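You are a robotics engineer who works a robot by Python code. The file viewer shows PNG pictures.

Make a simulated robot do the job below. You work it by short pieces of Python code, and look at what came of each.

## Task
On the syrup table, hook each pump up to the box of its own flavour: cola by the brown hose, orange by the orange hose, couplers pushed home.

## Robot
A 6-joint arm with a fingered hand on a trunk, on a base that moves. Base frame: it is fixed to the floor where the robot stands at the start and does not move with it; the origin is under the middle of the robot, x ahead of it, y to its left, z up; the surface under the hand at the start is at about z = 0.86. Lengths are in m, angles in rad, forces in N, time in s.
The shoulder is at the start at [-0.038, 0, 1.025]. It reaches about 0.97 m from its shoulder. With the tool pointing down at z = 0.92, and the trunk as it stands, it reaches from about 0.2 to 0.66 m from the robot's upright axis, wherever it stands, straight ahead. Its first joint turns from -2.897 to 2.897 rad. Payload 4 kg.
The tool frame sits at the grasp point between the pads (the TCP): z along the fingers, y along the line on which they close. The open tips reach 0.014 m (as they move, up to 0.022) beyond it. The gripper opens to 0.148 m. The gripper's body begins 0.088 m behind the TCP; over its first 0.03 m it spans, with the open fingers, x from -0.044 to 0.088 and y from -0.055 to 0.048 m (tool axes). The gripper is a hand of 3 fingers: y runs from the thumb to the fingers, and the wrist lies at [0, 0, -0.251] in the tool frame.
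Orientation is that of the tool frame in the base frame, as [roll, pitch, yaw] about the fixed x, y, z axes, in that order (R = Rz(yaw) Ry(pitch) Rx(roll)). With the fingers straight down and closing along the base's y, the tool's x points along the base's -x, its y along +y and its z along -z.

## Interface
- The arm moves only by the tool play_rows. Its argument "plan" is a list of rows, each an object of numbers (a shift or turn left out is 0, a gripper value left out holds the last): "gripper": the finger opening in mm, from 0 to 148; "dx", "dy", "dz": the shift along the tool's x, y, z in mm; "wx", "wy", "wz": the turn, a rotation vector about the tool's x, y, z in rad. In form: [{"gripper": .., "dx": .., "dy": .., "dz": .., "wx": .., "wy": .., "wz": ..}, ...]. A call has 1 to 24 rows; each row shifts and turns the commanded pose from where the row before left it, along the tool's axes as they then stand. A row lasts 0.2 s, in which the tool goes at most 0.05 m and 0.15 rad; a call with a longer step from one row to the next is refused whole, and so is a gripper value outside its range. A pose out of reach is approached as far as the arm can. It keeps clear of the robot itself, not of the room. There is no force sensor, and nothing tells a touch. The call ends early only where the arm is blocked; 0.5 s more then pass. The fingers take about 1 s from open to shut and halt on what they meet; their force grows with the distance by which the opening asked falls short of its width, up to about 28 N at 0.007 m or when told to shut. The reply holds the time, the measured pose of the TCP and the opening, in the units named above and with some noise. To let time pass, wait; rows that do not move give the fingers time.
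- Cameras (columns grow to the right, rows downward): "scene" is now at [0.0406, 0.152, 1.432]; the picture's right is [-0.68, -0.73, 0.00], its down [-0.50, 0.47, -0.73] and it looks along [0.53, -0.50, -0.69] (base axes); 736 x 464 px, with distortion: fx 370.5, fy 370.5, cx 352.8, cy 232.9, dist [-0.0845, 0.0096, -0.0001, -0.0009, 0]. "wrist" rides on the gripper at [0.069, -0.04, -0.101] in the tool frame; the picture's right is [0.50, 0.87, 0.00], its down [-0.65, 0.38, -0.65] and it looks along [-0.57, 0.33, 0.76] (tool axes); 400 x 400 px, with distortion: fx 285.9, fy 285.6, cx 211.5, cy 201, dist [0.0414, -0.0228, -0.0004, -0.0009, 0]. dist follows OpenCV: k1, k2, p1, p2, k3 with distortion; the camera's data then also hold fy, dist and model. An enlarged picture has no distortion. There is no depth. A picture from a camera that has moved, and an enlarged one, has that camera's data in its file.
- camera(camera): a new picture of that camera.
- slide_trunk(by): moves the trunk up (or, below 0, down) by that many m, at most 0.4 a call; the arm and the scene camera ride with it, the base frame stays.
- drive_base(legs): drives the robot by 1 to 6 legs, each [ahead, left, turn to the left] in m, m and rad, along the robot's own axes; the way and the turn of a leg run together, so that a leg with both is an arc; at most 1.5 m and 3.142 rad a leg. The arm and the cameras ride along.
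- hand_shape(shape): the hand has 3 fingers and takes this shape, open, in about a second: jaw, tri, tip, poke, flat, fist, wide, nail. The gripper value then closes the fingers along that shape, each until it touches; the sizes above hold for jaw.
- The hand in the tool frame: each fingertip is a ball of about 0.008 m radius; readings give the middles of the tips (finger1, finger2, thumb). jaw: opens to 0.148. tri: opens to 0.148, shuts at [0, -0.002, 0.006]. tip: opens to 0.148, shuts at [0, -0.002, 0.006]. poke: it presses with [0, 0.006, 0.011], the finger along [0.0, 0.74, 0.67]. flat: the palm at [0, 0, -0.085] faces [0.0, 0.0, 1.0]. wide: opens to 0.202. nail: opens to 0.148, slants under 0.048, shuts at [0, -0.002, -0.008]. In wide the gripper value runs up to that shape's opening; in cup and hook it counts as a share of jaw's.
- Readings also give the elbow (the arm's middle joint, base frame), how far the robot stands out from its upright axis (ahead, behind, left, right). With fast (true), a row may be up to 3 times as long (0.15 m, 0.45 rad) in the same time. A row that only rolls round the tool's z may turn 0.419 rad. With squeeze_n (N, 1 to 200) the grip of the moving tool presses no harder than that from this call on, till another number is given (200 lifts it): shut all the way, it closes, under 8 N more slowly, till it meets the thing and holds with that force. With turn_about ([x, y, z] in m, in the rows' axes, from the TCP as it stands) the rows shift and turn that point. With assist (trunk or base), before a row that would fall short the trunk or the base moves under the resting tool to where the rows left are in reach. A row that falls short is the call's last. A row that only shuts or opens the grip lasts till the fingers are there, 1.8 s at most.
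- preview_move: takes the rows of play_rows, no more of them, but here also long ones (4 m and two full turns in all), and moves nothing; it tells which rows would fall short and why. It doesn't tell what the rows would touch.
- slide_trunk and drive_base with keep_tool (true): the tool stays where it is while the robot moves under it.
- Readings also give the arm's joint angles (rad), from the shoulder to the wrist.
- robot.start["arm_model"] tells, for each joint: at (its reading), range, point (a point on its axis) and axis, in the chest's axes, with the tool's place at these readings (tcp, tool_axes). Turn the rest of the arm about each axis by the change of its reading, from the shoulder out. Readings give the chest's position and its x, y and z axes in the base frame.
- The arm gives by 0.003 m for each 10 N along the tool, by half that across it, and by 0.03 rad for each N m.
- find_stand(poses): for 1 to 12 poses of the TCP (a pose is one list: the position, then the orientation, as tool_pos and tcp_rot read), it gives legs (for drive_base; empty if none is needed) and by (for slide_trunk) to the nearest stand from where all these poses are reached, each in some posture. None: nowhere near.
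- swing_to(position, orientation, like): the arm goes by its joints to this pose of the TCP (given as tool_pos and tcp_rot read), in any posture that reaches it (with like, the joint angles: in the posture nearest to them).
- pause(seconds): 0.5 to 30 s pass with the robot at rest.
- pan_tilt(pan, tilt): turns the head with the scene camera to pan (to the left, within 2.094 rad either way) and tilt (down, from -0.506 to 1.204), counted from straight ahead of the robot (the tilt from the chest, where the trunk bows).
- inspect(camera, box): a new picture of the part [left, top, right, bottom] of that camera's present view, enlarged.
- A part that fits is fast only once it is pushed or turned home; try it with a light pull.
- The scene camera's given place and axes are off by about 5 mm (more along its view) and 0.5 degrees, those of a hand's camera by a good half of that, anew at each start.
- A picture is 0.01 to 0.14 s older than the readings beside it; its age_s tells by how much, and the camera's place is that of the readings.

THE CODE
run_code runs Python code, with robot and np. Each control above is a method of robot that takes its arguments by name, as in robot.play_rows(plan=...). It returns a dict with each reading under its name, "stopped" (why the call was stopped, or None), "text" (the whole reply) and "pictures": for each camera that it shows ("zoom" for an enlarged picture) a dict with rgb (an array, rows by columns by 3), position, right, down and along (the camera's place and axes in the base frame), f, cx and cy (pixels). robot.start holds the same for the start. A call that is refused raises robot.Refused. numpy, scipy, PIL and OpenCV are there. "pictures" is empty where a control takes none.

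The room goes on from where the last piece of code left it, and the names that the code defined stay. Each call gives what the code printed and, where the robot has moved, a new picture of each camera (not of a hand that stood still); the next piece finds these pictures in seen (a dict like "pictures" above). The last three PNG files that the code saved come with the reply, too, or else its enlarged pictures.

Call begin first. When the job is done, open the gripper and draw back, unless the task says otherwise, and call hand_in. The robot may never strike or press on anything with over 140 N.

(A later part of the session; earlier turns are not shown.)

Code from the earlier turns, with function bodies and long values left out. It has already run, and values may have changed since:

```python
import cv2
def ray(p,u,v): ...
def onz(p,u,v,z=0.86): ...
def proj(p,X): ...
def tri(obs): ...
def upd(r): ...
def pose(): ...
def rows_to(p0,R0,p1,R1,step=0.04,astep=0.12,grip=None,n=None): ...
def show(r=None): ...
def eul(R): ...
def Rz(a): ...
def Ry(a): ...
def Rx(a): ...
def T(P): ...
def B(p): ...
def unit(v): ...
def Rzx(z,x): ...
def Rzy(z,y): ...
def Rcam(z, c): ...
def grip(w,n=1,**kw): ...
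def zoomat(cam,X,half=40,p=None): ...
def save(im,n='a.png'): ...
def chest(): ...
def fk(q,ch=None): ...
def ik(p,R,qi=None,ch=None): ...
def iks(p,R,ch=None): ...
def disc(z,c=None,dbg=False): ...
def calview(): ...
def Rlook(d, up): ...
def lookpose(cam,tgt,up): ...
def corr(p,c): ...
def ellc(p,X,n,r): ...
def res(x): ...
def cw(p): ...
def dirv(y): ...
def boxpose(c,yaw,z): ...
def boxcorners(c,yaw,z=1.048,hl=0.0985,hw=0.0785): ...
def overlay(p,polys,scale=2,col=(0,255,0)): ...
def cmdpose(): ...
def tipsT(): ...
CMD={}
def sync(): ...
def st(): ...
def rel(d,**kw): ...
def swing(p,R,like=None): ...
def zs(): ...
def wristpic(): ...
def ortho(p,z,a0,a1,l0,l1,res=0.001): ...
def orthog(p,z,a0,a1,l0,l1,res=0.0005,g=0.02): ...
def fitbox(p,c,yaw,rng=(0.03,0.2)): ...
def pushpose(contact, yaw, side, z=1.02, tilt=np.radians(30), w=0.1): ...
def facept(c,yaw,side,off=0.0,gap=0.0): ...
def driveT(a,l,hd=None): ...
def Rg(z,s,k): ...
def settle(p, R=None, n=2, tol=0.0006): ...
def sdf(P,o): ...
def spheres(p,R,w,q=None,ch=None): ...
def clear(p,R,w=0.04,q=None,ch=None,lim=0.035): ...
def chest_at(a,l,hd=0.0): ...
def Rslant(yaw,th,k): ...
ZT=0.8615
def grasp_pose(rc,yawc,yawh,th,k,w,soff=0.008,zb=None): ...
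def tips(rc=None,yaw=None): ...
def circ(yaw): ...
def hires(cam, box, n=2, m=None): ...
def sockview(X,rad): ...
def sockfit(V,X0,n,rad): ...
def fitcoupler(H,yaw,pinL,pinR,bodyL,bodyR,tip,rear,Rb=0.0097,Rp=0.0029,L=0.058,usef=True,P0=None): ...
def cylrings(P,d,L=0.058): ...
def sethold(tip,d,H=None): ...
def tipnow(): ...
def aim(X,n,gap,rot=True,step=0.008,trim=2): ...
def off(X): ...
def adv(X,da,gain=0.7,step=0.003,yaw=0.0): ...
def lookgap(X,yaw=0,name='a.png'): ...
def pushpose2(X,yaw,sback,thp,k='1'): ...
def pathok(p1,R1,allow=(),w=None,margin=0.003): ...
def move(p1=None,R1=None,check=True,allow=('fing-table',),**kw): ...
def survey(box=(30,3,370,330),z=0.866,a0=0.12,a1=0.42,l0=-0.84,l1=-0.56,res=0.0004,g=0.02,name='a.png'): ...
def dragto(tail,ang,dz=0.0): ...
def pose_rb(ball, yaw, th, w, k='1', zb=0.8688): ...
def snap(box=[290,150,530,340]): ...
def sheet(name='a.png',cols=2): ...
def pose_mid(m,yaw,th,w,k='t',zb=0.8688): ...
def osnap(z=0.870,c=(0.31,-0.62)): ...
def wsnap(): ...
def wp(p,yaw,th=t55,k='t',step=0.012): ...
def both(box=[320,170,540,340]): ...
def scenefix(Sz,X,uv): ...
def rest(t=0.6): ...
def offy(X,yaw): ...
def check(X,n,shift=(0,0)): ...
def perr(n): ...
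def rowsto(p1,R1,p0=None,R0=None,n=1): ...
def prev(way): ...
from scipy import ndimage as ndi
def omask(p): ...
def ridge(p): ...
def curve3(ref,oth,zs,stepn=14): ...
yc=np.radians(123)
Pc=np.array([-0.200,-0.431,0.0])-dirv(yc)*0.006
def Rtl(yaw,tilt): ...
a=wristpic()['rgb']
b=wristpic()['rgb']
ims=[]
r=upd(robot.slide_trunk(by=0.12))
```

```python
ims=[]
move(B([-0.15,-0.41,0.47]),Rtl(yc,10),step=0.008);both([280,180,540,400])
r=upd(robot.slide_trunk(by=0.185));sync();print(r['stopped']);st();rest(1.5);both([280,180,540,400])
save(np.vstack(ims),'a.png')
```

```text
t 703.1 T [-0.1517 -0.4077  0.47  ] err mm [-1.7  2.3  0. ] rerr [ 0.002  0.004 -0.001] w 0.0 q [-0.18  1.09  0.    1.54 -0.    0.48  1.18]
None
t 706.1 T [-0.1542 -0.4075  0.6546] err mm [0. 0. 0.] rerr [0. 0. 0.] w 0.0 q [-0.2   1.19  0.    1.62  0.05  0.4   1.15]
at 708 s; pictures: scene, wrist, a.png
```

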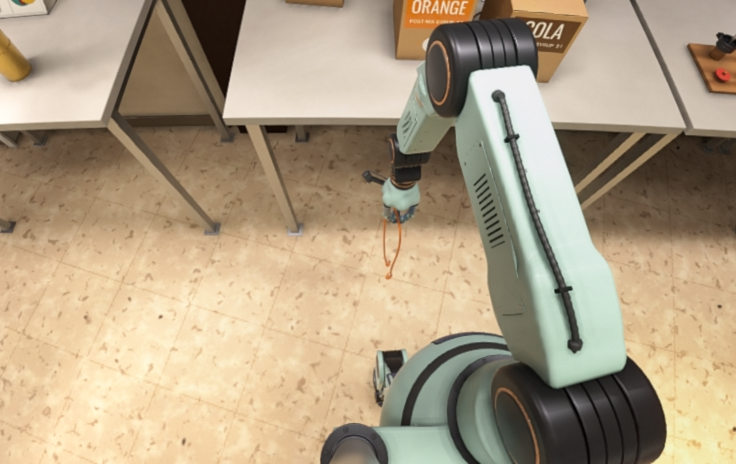

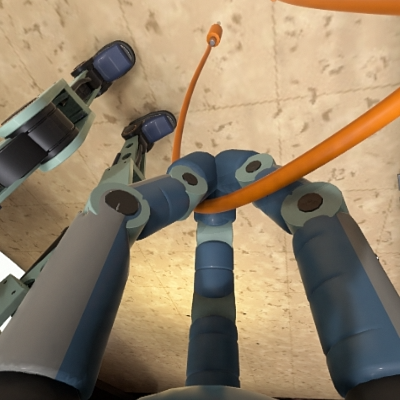

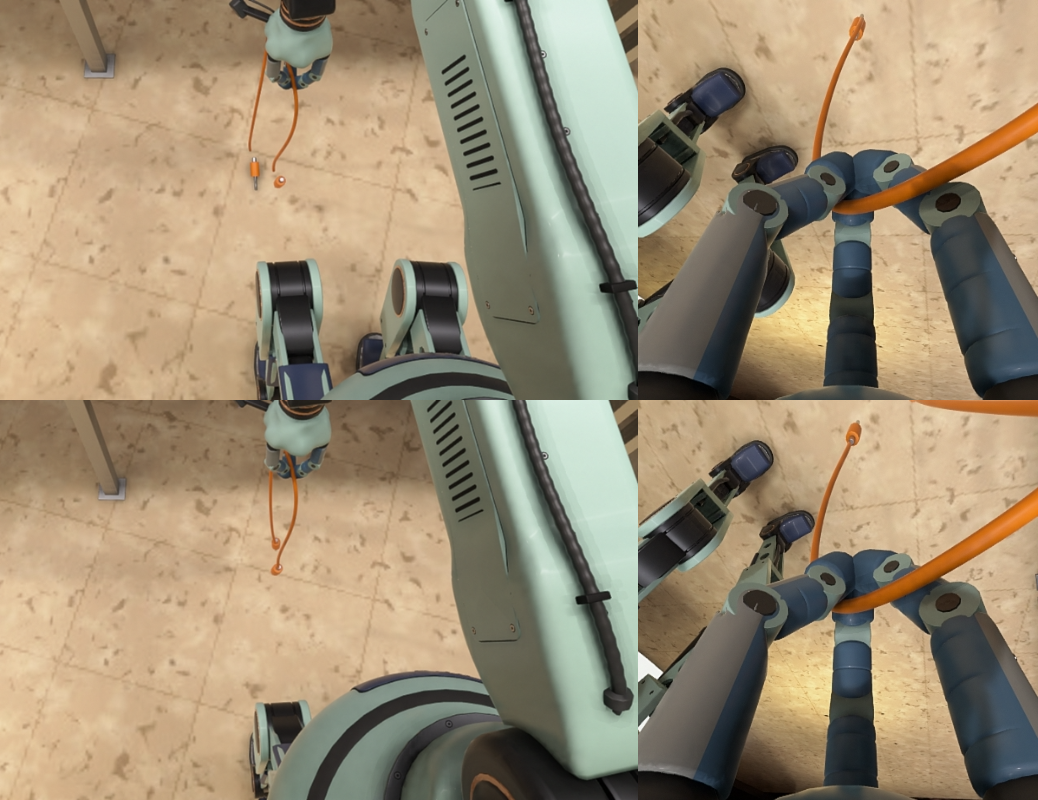

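```python
ims=[]
yd=np.radians(95)
for P,yw,t in (([-0.18,-0.42,0.9],yc,8),([-0.18,-0.45,1.2],np.radians(110),0),([-0.17,-0.48,1.47],yd,-15)):
    q,e=ik(B(P),Rtl(yw,t));print(P,np.round(q,2),round(e,4))
move(B([-0.18,-0.42,0.9]),Rtl(yc,8),step=0.012)
move(B([-0.18,-0.45,1.2]),Rtl(np.radians(110),0),step=0.012)
upd(robot.pan_tilt(pan=-0.3,tilt=0.75))
```

```text
[-0.18, -0.42, 0.9] [-0.2   0.55  0.    2.02  0.02  0.62  1.18] 0.0
[-0.18, -0.45, 1.2] [-0.15 -0.01  0.    1.82 -0.01  1.24  1.39] 0.0
[-0.17, -0.48, 1.47] [-0.1  -0.05  0.    1.09 -0.03  1.75  1.57] 0.0
t 716.1 T [-0.1771 -0.4207  0.9013] err mm [ 2.9 -0.7  1.3] rerr [-0.006  0.007  0.003] w 0.0 q [-0.2   0.56  0.    2.    0.01  0.64  1.19]
t 722.8 T [-0.1779 -0.4498  1.2004] err mm [2.1 0.2 0.4] rerr [-0.006 -0.002 -0.   ] w 0.0 q [-0.16  0.    0.    1.81 -0.02  1.24  1.39]
at 724 s; pictures: scene, wrist
```

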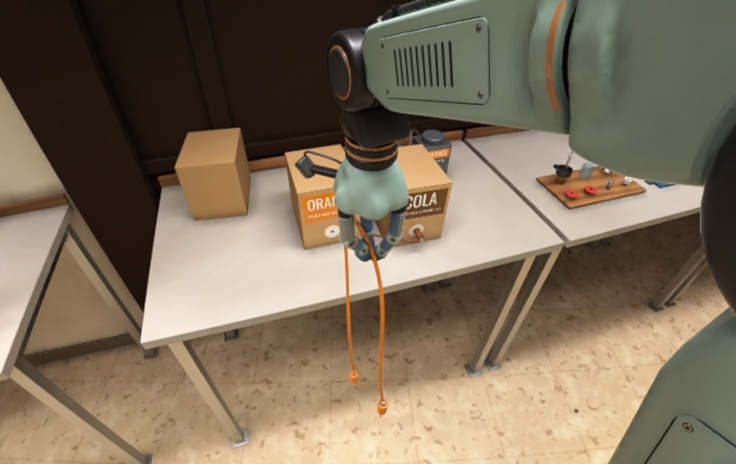

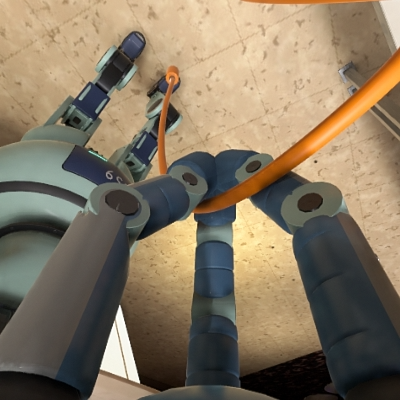

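```python
move(B([-0.17,-0.52,1.46]),Rtl(yd,-12),step=0.012);rest(2)
upd(robot.pan_tilt(pan=-0.5,tilt=0.55))
s=robot.camera(camera='scene')['pictures']['scene'];w=wristpic()
for zz in (0.9,0.95,1.0,1.05,1.1): print(zz,proj(s,B([-0.15,-0.51,zz]))[0])
save(cv2.resize(s['rgb'],None,fx=2,fy=2,interpolation=cv2.INTER_CUBIC),'a.png')
```

```text
t 733.1 T [-0.1674 -0.5193  1.4614] err mm [2.6 0.7 1.4] rerr [ 0.002  0.004 -0.001] w 0.0 q [ 0.04 -0.01  0.    1.07  0.01  1.79  1.46]
0.9 [337.7835 423.0242]
0.95 [337.1678 408.2077]
1.0 [336.5016 392.0336]
1.05 [335.7792 374.3255]
1.1 [334.9944 354.8792]
at 737 s; pictures: scene, wrist, a.png
```

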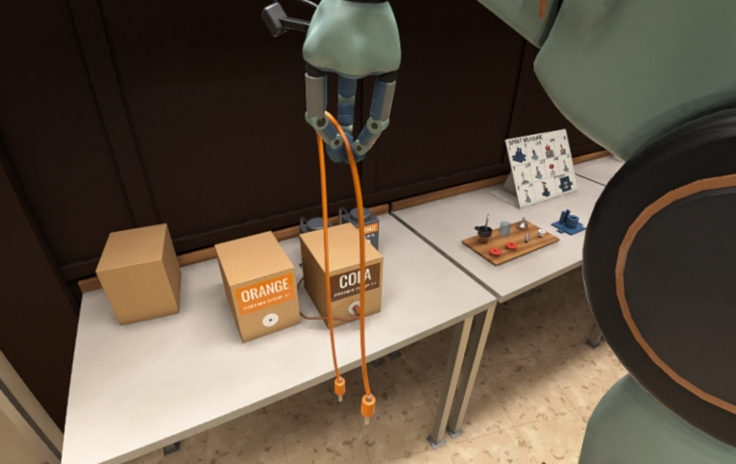

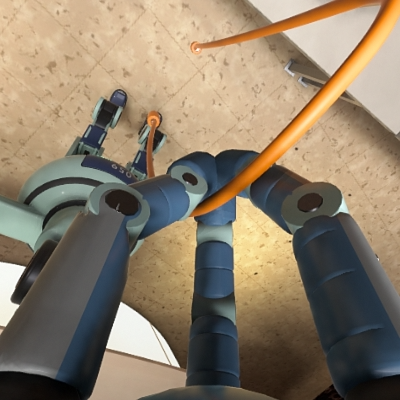

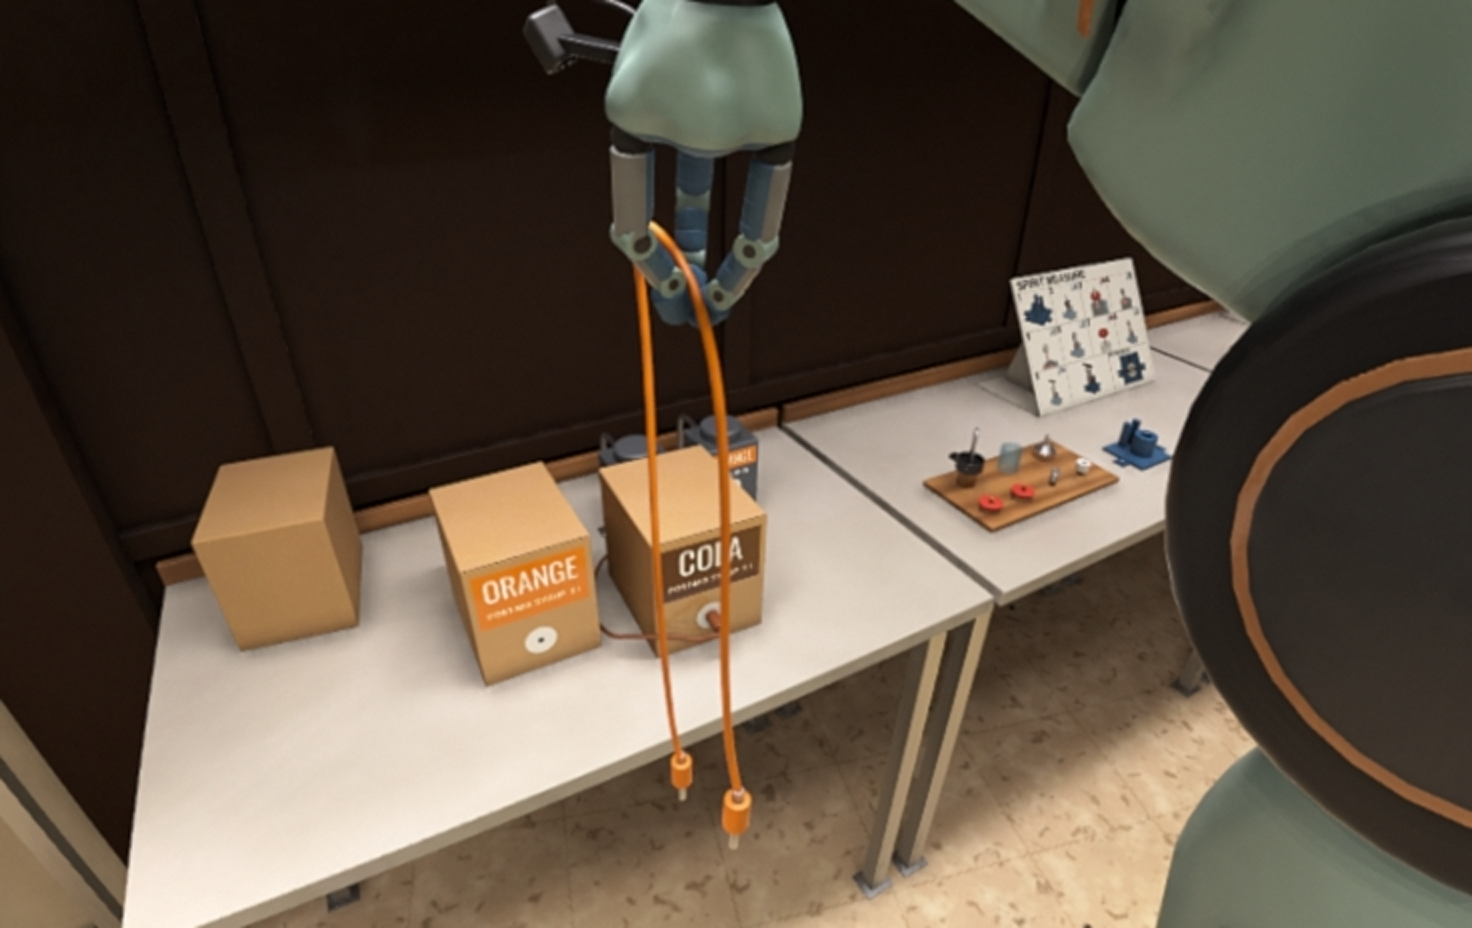

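```python
def blobs(p,minr=2.5):
    D=ndi.distance_transform_edt(cv2.morphologyEx(omask(p).astype(np.uint8),cv2.MORPH_CLOSE,np.ones((3,3),np.uint8)));return D
XB,r=tri([(s,340.5,386),(w,196,48)]);print('far',T(XB),r)
XA,r=tri([(s,368,406),(w,154,119)]);print('near',T(XA),r)
st()
```

```text
far [-0.1268 -0.528   0.977 ] [0.0011, 0.0011]
near [-0.2505 -0.5148  1.0902] [0.0002, 0.0002]
t 736.4 T [-0.1673 -0.5192  1.4614] err mm [2.7 0.8 1.4] rerr [ 0.002  0.004 -0.001] w 0.0 q [ 0.04 -0.01  0.    1.07  0.01  1.79  1.46]
at 737 s; pictures: none, as the robot has not moved
```

```python
for a,l in ((-0.50,-0.45),(-0.42,-0.39),(-0.35,-0.34)):
    driveT(a,l);rest(1.0)
rest(1.5)
upd(robot.pan_tilt(pan=-0.4,tilt=0.7));st()
```

```text
None [-0.5018 -0.4508  0.    ] 0.007000000000000006
None [-0.4209 -0.3886  0.    ] 0.010000000000000009
None [-0.3516 -0.3419  0.    ] 0.008000000000000007
t 748.8 T [ 0.0545 -0.3511  1.4611] err mm [ 0.5 -1.1  0.3] rerr [-0.002  0.002  0.001] w 0.0 q [ 0.04 -0.01  0.    1.07  0.01  1.79  1.46]
at 749 s; pictures: scene, wrist
```

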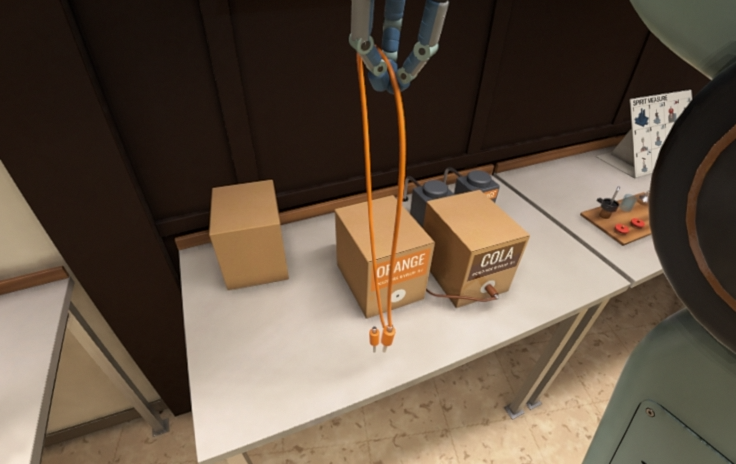

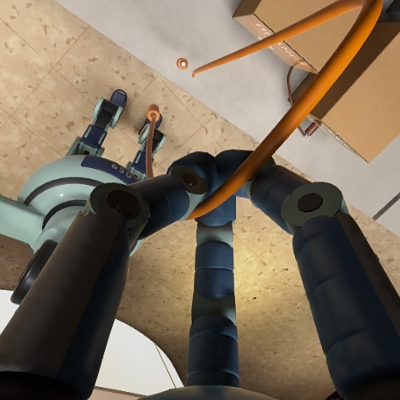

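```python
ims=[]
for i in range(4):
    rest(3);a=robot.inspect(camera='scene',box=[330,290,430,370])['pictures']['zoom']['rgb'];b=robot.inspect(camera='wrist',box=[130,30,230,130])['pictures']['zoom']['rgb']
    ims.append(np.vstack([cv2.resize(a,(400,320)),cv2.resize(b,(400,400))]))
save(np.hstack(ims),'a.png')
```

```text
at 765 s; pictures: scene, wrist, a.png
```

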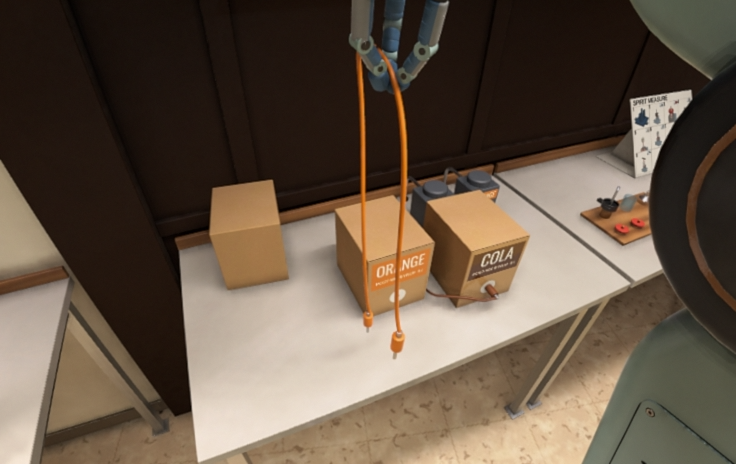

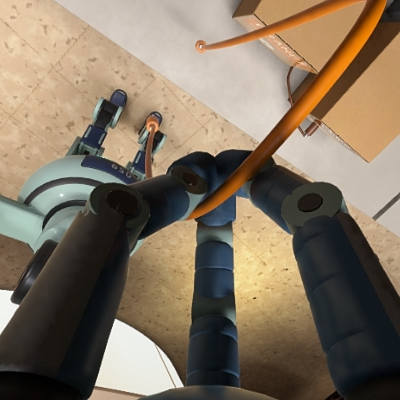

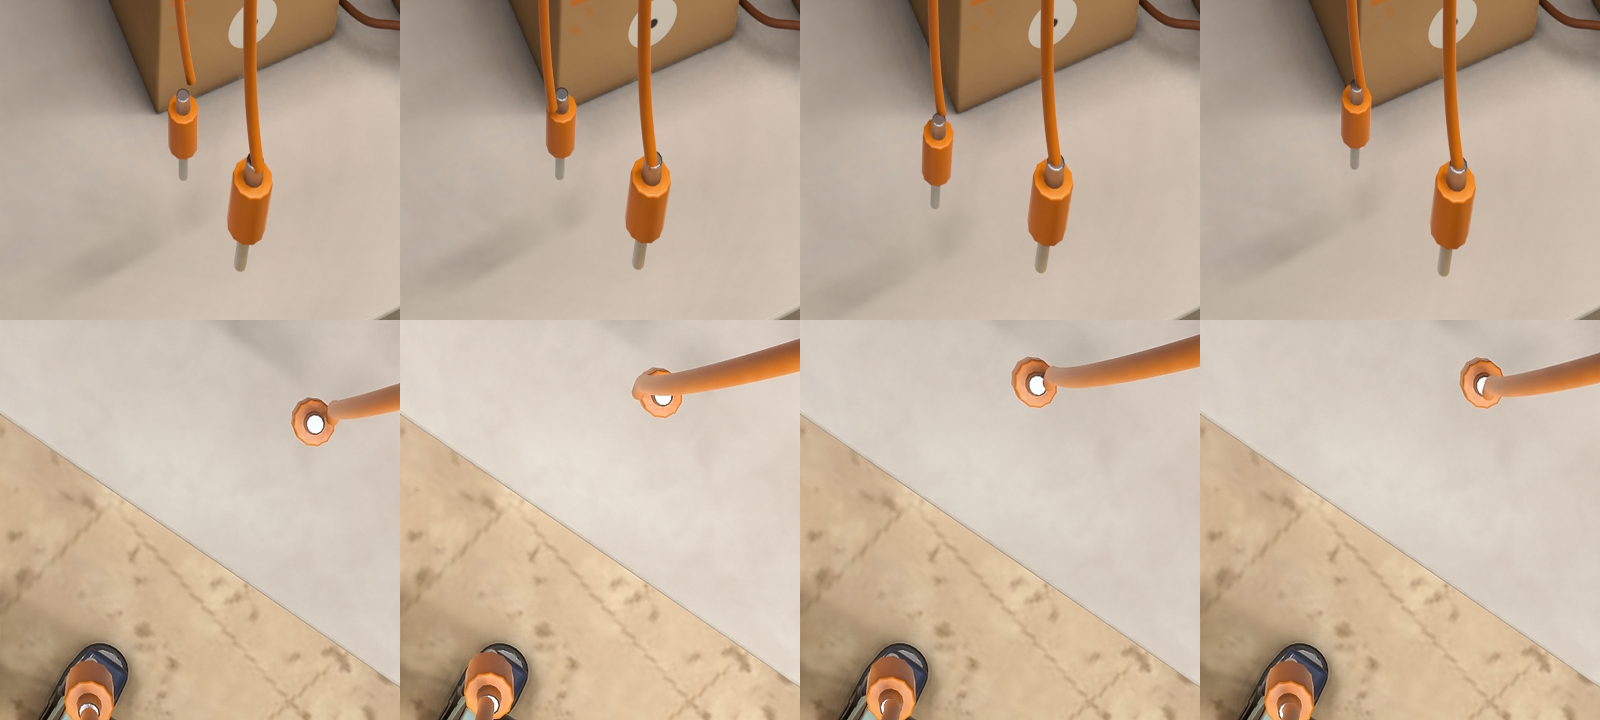

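```python
ims=[]
yd=np.radians(55)
move(B([0.115,-0.42,1.44]),Rtl(yd,-12),step=0.004,astep=0.03);rest(3)
s=robot.camera(camera='scene')['pictures']['scene'];w=wristpic()
save(np.hstack([s['rgb'],cv2.resize(w['rgb'],(464,464))]),'a.png')
```

```text
t 774.3 T [ 0.117  -0.4212  1.438 ] err mm [ 2.  -1.2 -2. ] rerr [-0.     0.003 -0.002] w 0.0 q [0.22 0.17 0.   0.9  0.06 1.78 2.  ]
at 778 s; pictures: scene, wrist, a.png
```

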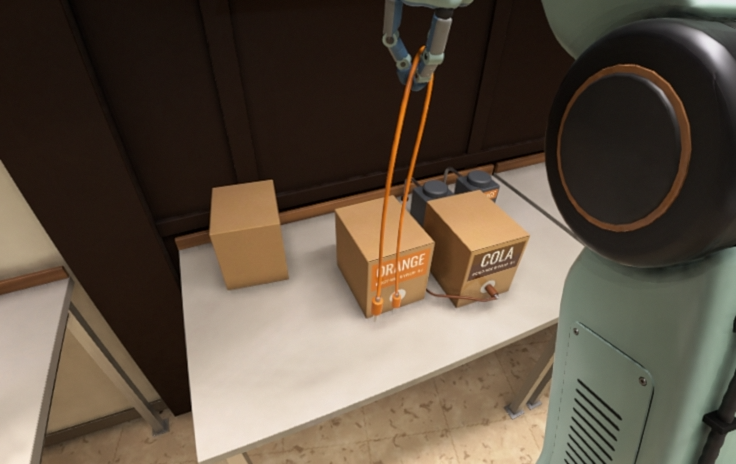

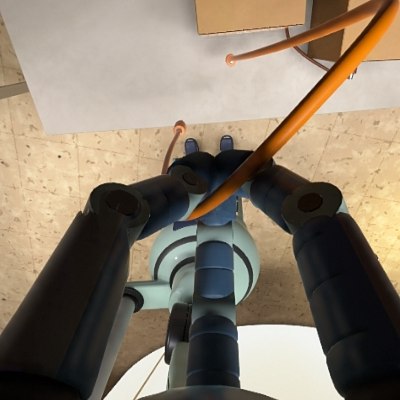

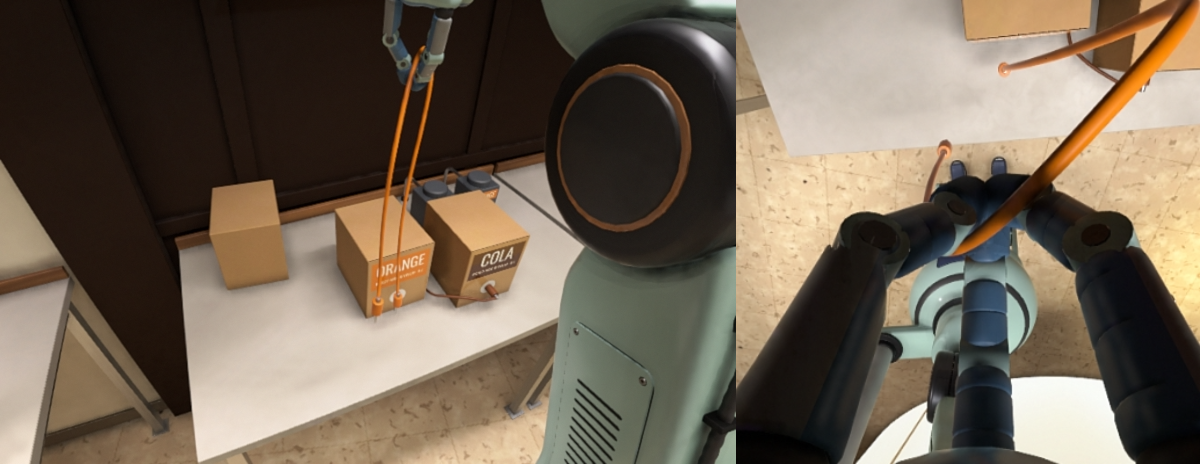

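```python
XB,r=tri([(s,397,299),(w,230,60)]);print('far',T(XB),r)
XA,r=tri([(s,377,307),(w,180,127)]);print('near',T(XA),r)
ims=[]
dz=T(XB)[2]-0.044-ZT;print(dz)
rel([0.15-T(XB)[0],-0.46-T(XB)[1],-dz+0.01],step=0.003);rest(1.5)
rel([0,0,-0.012],step=0.003);rest(1);snap([310,240,470,380])
rel([-0.035,0,-0.012],step=0.004);rest(0.5);snap([310,240,470,380])
rel([-0.03,0,-0.035],step=0.004);rest(0.5);snap([310,240,470,380])
save(np.hstack([cv2.resize(i,(520,455)) for i in ims]),'a.png')
```

```text
far [ 0.1417 -0.4507  0.9469] [0.002, 0.002]
near [ 0.0542 -0.3562  1.0669] [0.0015, 0.0015]
0.041433407376198716
t 784.2 T [ 0.1226 -0.4311  1.4075] err mm [-0.6 -1.9 -1.1] rerr [-0.     0.003 -0.   ] w 0.0 q [0.23 0.15 0.   1.03 0.07 1.67 1.97]
t 787.4 T [ 0.1235 -0.43    1.395 ] err mm [ 0.2 -0.7 -1.6] rerr [-0.     0.003 -0.   ] w 0.0 q [0.23 0.13 0.   1.09 0.07 1.63 1.97]
t 790.7 T [ 0.0867 -0.4296  1.3837] err mm [-1.5 -0.3 -0.9] rerr [-0.     0.003 -0.   ] w 0.0 q [0.26 0.01 0.   1.28 0.07 1.56 1.95]
t 794.0 T [ 0.0572 -0.4312  1.3492] err mm [-1.  -2.  -0.4] rerr [-0.     0.003 -0.   ] w 0.0 q [ 0.28 -0.09  0.    1.5   0.08  1.44  1.92]
at 795 s; pictures: scene, wrist, a.png
```

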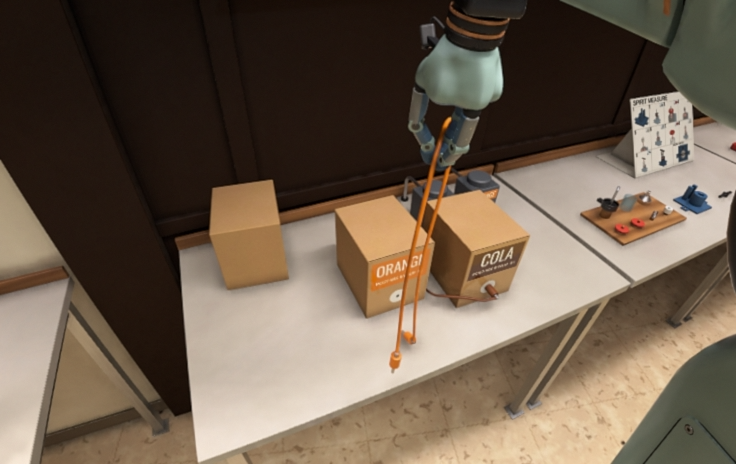

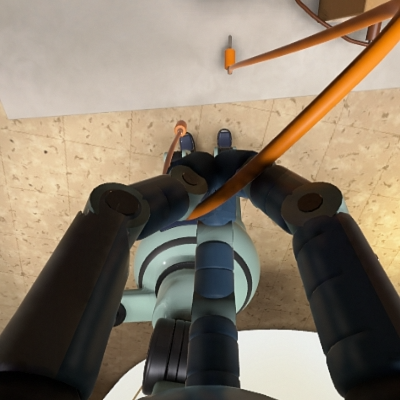

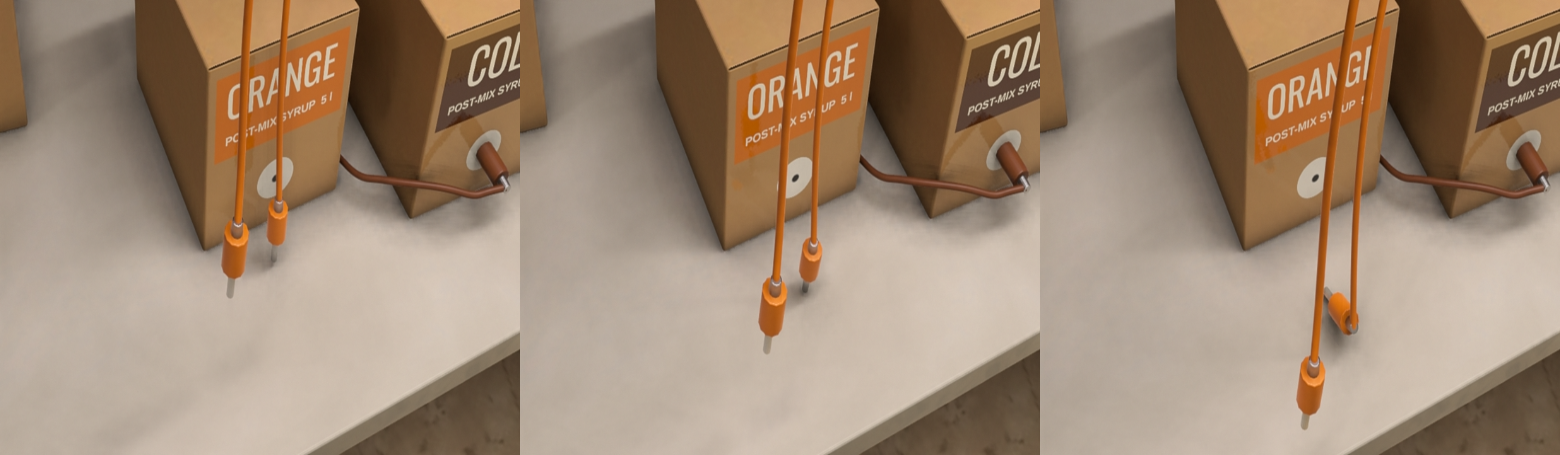

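```python
ims=[]
rel([0.01,-0.015,-0.008],step=0.004)
for yw in (130,205,280):
    move(CMD['p'],Rtl(np.radians(yw),-8),astep=0.06);rest(0.5);snap([310,240,470,380])
save(np.hstack([cv2.resize(i,(520,455)) for i in ims]),'a.png')
```

```text
t 796.0 T [ 0.0677 -0.4456  1.3412] err mm [-0.6 -1.3 -0.4] rerr [-0.     0.003 -0.   ] w 0.0 q [ 0.31 -0.06  0.    1.49  0.09  1.42  1.88]
t 800.9 T [ 0.0667 -0.4456  1.3415] err mm [-1.6 -1.3 -0.1] rerr [ 0.002 -0.003 -0.002] w 0.0 q [ 0.3  -0.01  0.    1.43  0.07  1.51  0.59]
t 806.5 T [ 0.0672 -0.4456  1.341 ] err mm [-1.1 -1.4 -0.6] rerr [ 0.002  0.008 -0.006] w 0.0 q [ 0.29 -0.    0.    1.42  0.06  1.52 -0.71]
t 811.9 T [ 0.0687 -0.4455  1.341 ] err mm [ 0.5 -1.2 -0.6] rerr [ 0.002  0.01  -0.003] w 0.0 q [ 0.29 -0.01  0.    1.42  0.06  1.52 -2.02]
at 813 s; pictures: scene, wrist, a.png
```

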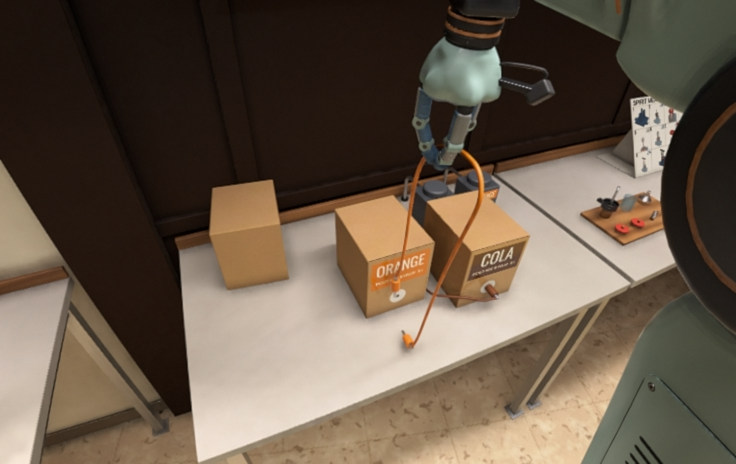

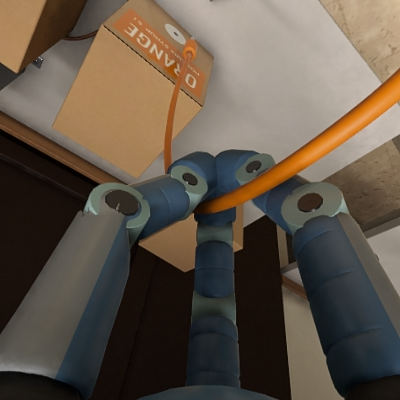

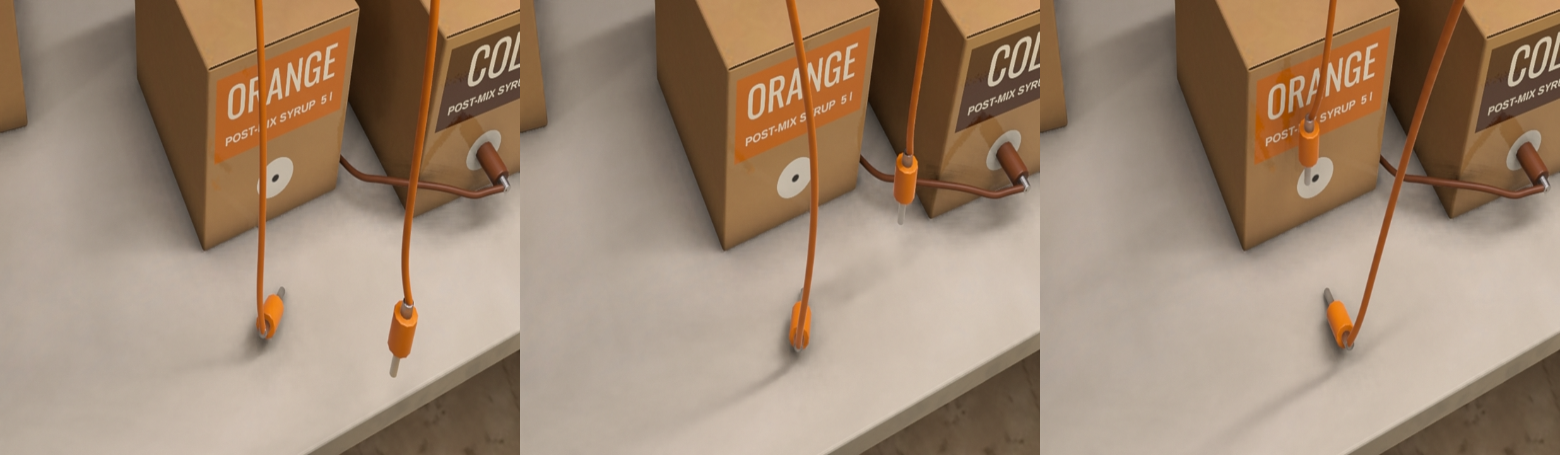

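```python
s=seen['scene'];print('B tail',T(onz(s,412.5,346,0.871)),'tip',T(onz(s,403,331,0.869)))
XA,r=tri([(s,397,284),(cw(seen['wrist']),192,48)]);print('A',T(XA),r)
Bt=T(onz(s,412.5,346,0.871));print(np.linalg.norm(T(pose()[0])-Bt))
def onsph(a,l,R=0.468): return [a,l,Bt[2]+np.sqrt(R*R-(a-Bt[0])**2-(l-Bt[1])**2)]
ims=[]
for (a,l),yw in (((0.07,-0.35),285),((0.12,-0.28),295),((0.18,-0.26),305)):
    move(B(onsph(a,l)),Rtl(np.radians(yw),-8),step=0.005,astep=0.04);rest(0.8);snap([220,200,470,400])
save(np.hstack([cv2.resize(i,(550,440)) for i in ims]),'a.png')
```

```text
B tail [ 0.0647 -0.4575  0.871 ] tip [ 0.1083 -0.4578  0.869 ]
A [ 0.1549 -0.4537  0.9832] [0.0033, 0.0033]
0.4707720421972498
t 819.0 T [ 0.0689 -0.3529  1.3245] err mm [-1.1 -2.9 -2. ] rerr [0.001 0.007 0.003] w 0.0 q [ 0.04 -0.05  0.    1.51  0.01  1.46 -1.87]
t 824.1 T [ 0.1177 -0.281   1.3005] err mm [-2.3 -1.   0. ] rerr [-0.    -0.001  0.   ] w 0.0 q [-0.14  0.09  0.    1.42 -0.03  1.4  -1.86]
t 828.1 T [ 0.1789 -0.2614  1.2779] err mm [-1.1 -1.4 -1.4] rerr [0.003 0.002 0.001] w 0.0 q [-0.16  0.27  0.    1.23 -0.03  1.42 -2.01]
at 829 s; pictures: scene, wrist, a.png
```

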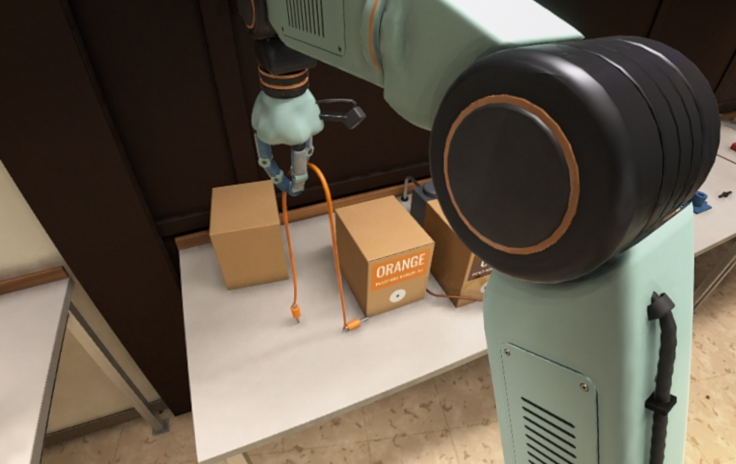

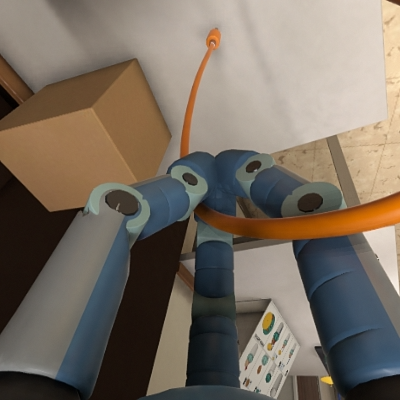

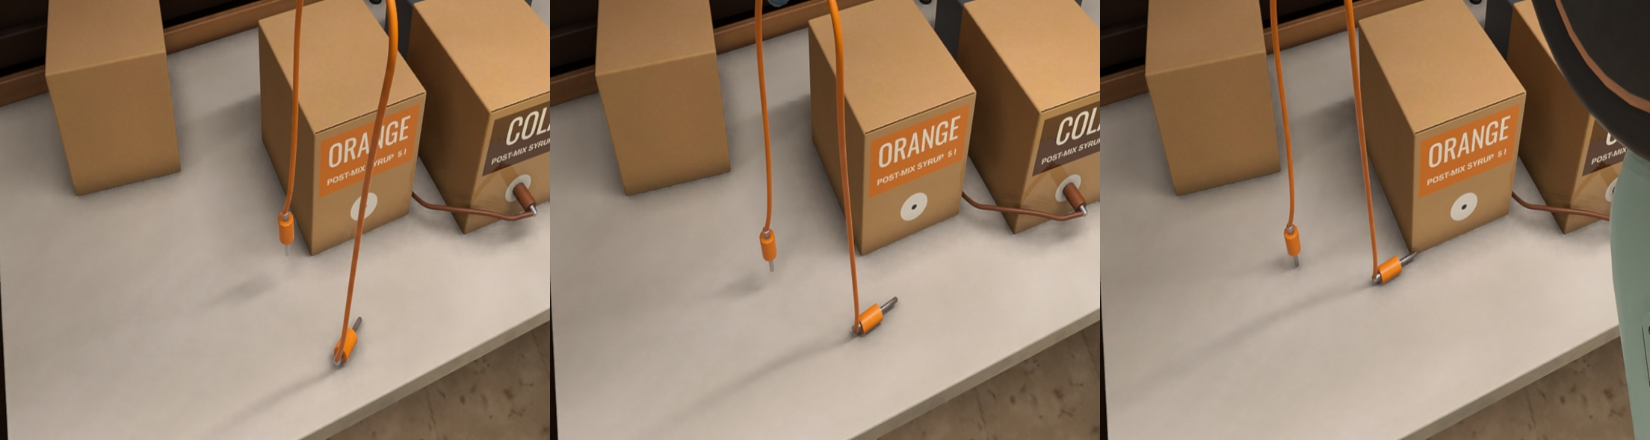

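```python
ims=[]
move(B([0.15,-0.30,1.315]),Rtl(np.radians(295),-8),step=0.005,astep=0.04);rest(0.5);snap([220,200,470,400])
move(B([0.105,-0.375,1.315]),Rtl(np.radians(300),-8),step=0.005,astep=0.04);rest(0.8);snap([220,200,470,400])
move(B([0.115,-0.36,1.27]),Rtl(np.radians(300),-8),step=0.005,astep=0.04);rest(0.8);snap([220,200,470,400])
save(np.hstack([cv2.resize(i,(550,440)) for i in ims]),'a.png')
```

```text
t 832.5 T [ 0.149  -0.3013  1.3142] err mm [-1.  -1.3 -0.8] rerr [-0.     0.    -0.001] w 0.0 q [-0.08  0.17  0.    1.26 -0.02  1.48 -1.92]
t 837.2 T [ 0.1041 -0.3783  1.314 ] err mm [-0.9 -3.3 -1. ] rerr [ 0.003  0.004 -0.005] w 0.0 q [ 0.1   0.04  0.    1.43  0.02  1.44 -2.18]
t 840.5 T [ 0.1143 -0.3615  1.2667] err mm [-0.7 -1.5 -3.3] rerr [ 0.002  0.006 -0.002] w 0.0 q [ 0.06  0.06  0.    1.54  0.01  1.31 -2.14]
at 841 s; pictures: scene, wrist, a.png
```

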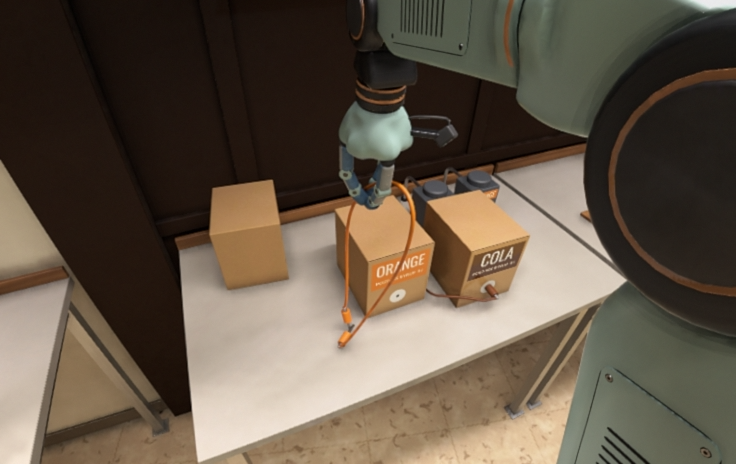

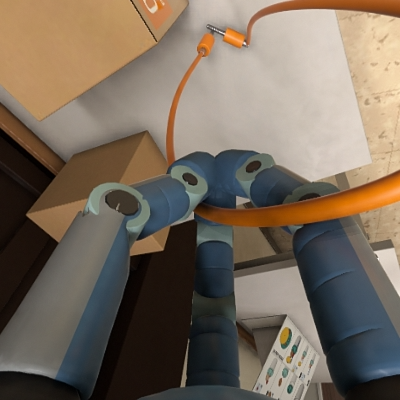

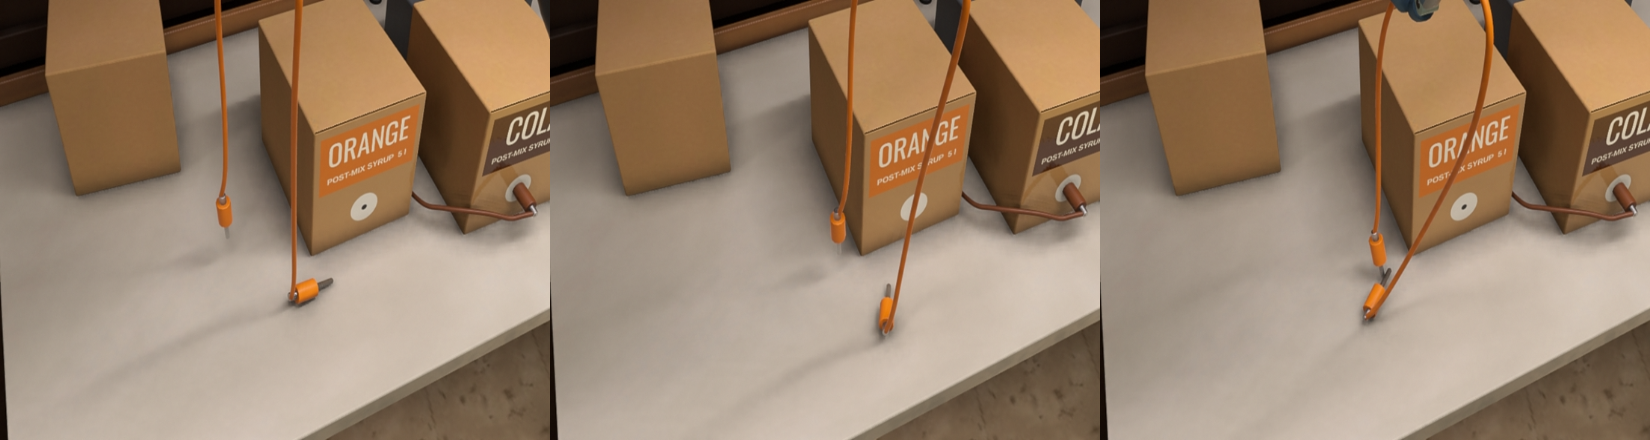

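```python
ims=[]
upd(robot.pan_tilt(pan=-0.15,tilt=0.8))
bx=[270,170,560,400]
move(B([0.13,-0.34,1.30]),Rtl(np.radians(295),-8),step=0.005,astep=0.04)
move(B([0.17,-0.28,1.29]),Rtl(np.radians(290),-8),step=0.005,astep=0.04);rest(0.5);snap(bx)
move(B([0.17,-0.20,1.245]),Rtl(np.radians(285),-8),step=0.005,astep=0.04);rest(0.5);snap(bx)
move(B([0.16,-0.12,1.18]),Rtl(np.radians(280),-5),step=0.005,astep=0.04);rest(0.5);snap(bx)
save(np.hstack([cv2.resize(i,(555,440)) for i in ims]),'a.png')
```

```text
t 844.6 T [ 0.1297 -0.3414  1.2973] err mm [-0.3 -1.4 -2.7] rerr [0.003 0.006 0.005] w 0.0 q [ 0.01  0.11  0.    1.4   0.    1.41 -2.02]
t 848.0 T [ 0.1697 -0.2815  1.2892] err mm [-0.3 -1.5 -0.8] rerr [-0.     0.005  0.007] w 0.0 q [-0.12  0.23  0.    1.25 -0.03  1.43 -1.8 ]
t 853.0 T [ 0.1683 -0.2014  1.2433] err mm [-1.7 -1.4 -1.7] rerr [-0.     0.003  0.003] w 0.0 q [-0.29  0.28  0.    1.32 -0.07  1.33 -1.53]
t 858.1 T [ 0.1581 -0.122   1.1783] err mm [-1.9 -2.  -1.7] rerr [-0.004  0.007  0.005] w 0.0 q [-0.43  0.38  0.    1.35 -0.08  1.26 -1.3 ]
at 859 s; pictures: scene, wrist, a.png
```

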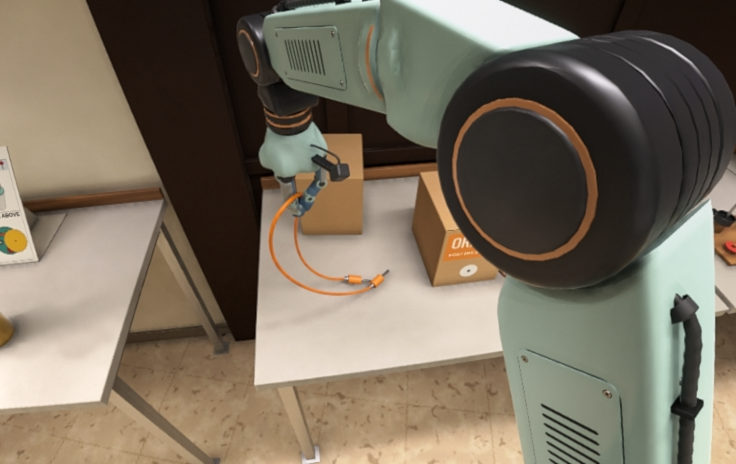

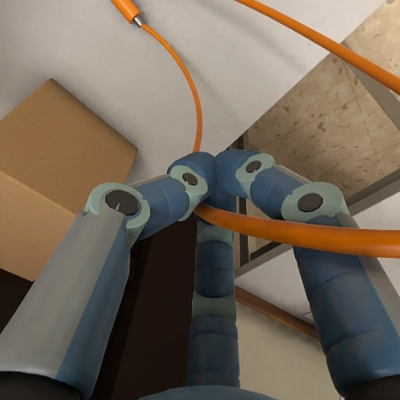

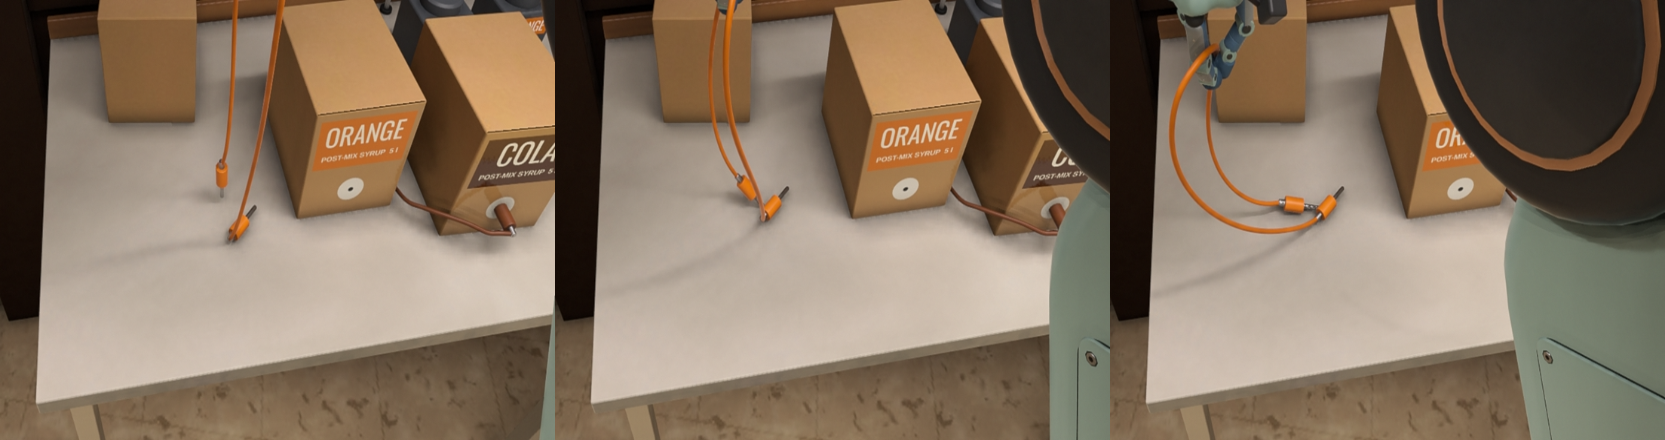

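```python
ims=[]
upd(robot.pan_tilt(pan=0.05,tilt=0.8))
bx=[270,170,560,400]
move(B([0.21,-0.03,1.10]),Rtl(np.radians(275),0),step=0.006,astep=0.04);rest(0.5);snap(bx)
move(B([0.25,0.03,1.0]),Rtl(np.radians(270),0),step=0.006,astep=0.04);rest(0.5);snap(bx)
move(B([0.26,0.03,0.92]),Rtl(np.radians(270),0),step=0.006,astep=0.04);rest(0.5);snap(bx)
save(np.hstack([cv2.resize(i,(555,440)) for i in ims]),'a.png')
```

```text
t 864.6 T [ 0.2064 -0.0324  1.0992] err mm [-3.6 -2.4 -0.8] rerr [-0.001  0.009  0.005] w 0.0 q [-0.51  0.76  0.    0.94 -0.04  1.38 -1.14]
t 869.7 T [0.2463 0.0282 0.9996] err mm [-3.7 -1.8 -0.4] rerr [0.002 0.001 0.006] w 0.0 q [-0.55  1.14  0.    0.48 -0.04  1.45 -1.02]
t 873.4 T [0.2551 0.0289 0.9186] err mm [-4.9 -1.1 -1.4] rerr [0.002 0.001 0.006] w 0.0 q [-0.53  1.26  0.    0.44 -0.04  1.36 -1.03]
at 874 s; pictures: scene, wrist, a.png
```

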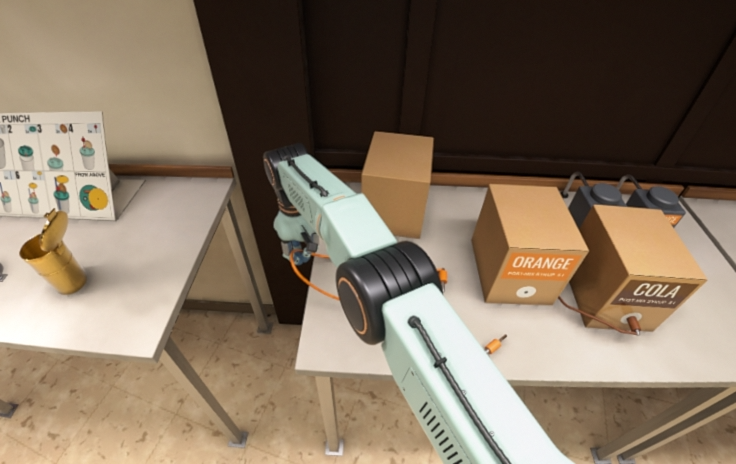

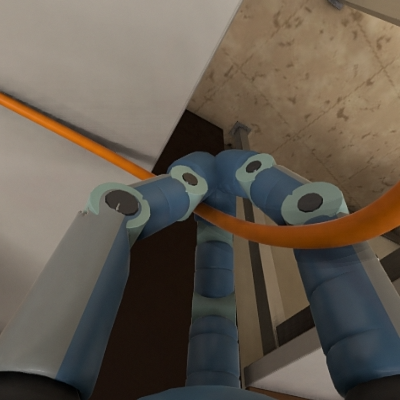

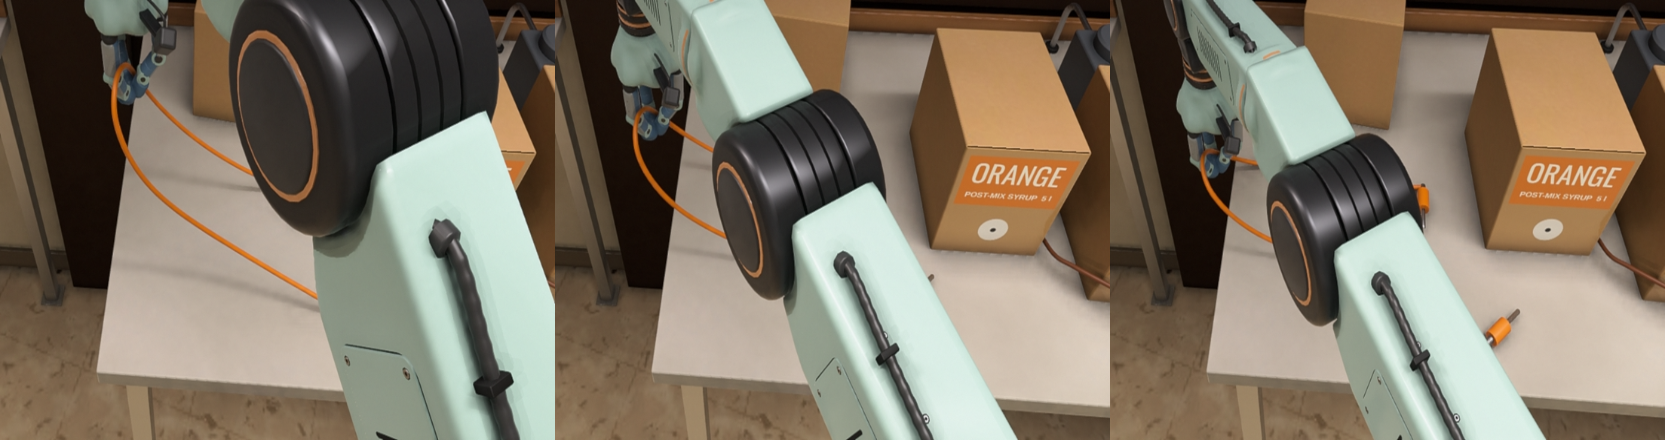

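```python
move(B([0.225,0.055,0.868]),Rtl(np.radians(270),-5),step=0.004,astep=0.04);rest(1)
a=wristpic()['rgb'];s0=robot.camera(camera='scene')['pictures']['scene']['rgb']
grip(50);rest(1);b=wristpic()['rgb']
rel([0,0,0.09],step=0.008);c=wristpic()['rgb']
save(np.hstack([a,b,c]),'a.png');save(s0,'b.png')
```

```text
t 877.7 T [0.2199 0.0545 0.8668] err mm [-5.1 -0.5 -1.2] rerr [-0.001  0.005  0.004] w 0.0 q [-0.61  1.15  0.    0.84 -0.12  1.01 -0.91]
t 883.8 T [0.2209 0.0546 0.9567] err mm [-4.1 -0.4 -1.3] rerr [-0.001  0.005  0.006] w 0.0506 q [-0.61  1.02  0.    0.84 -0.11  1.14 -0.92]
at 884 s; pictures: scene, wrist, a.png, b.png
```

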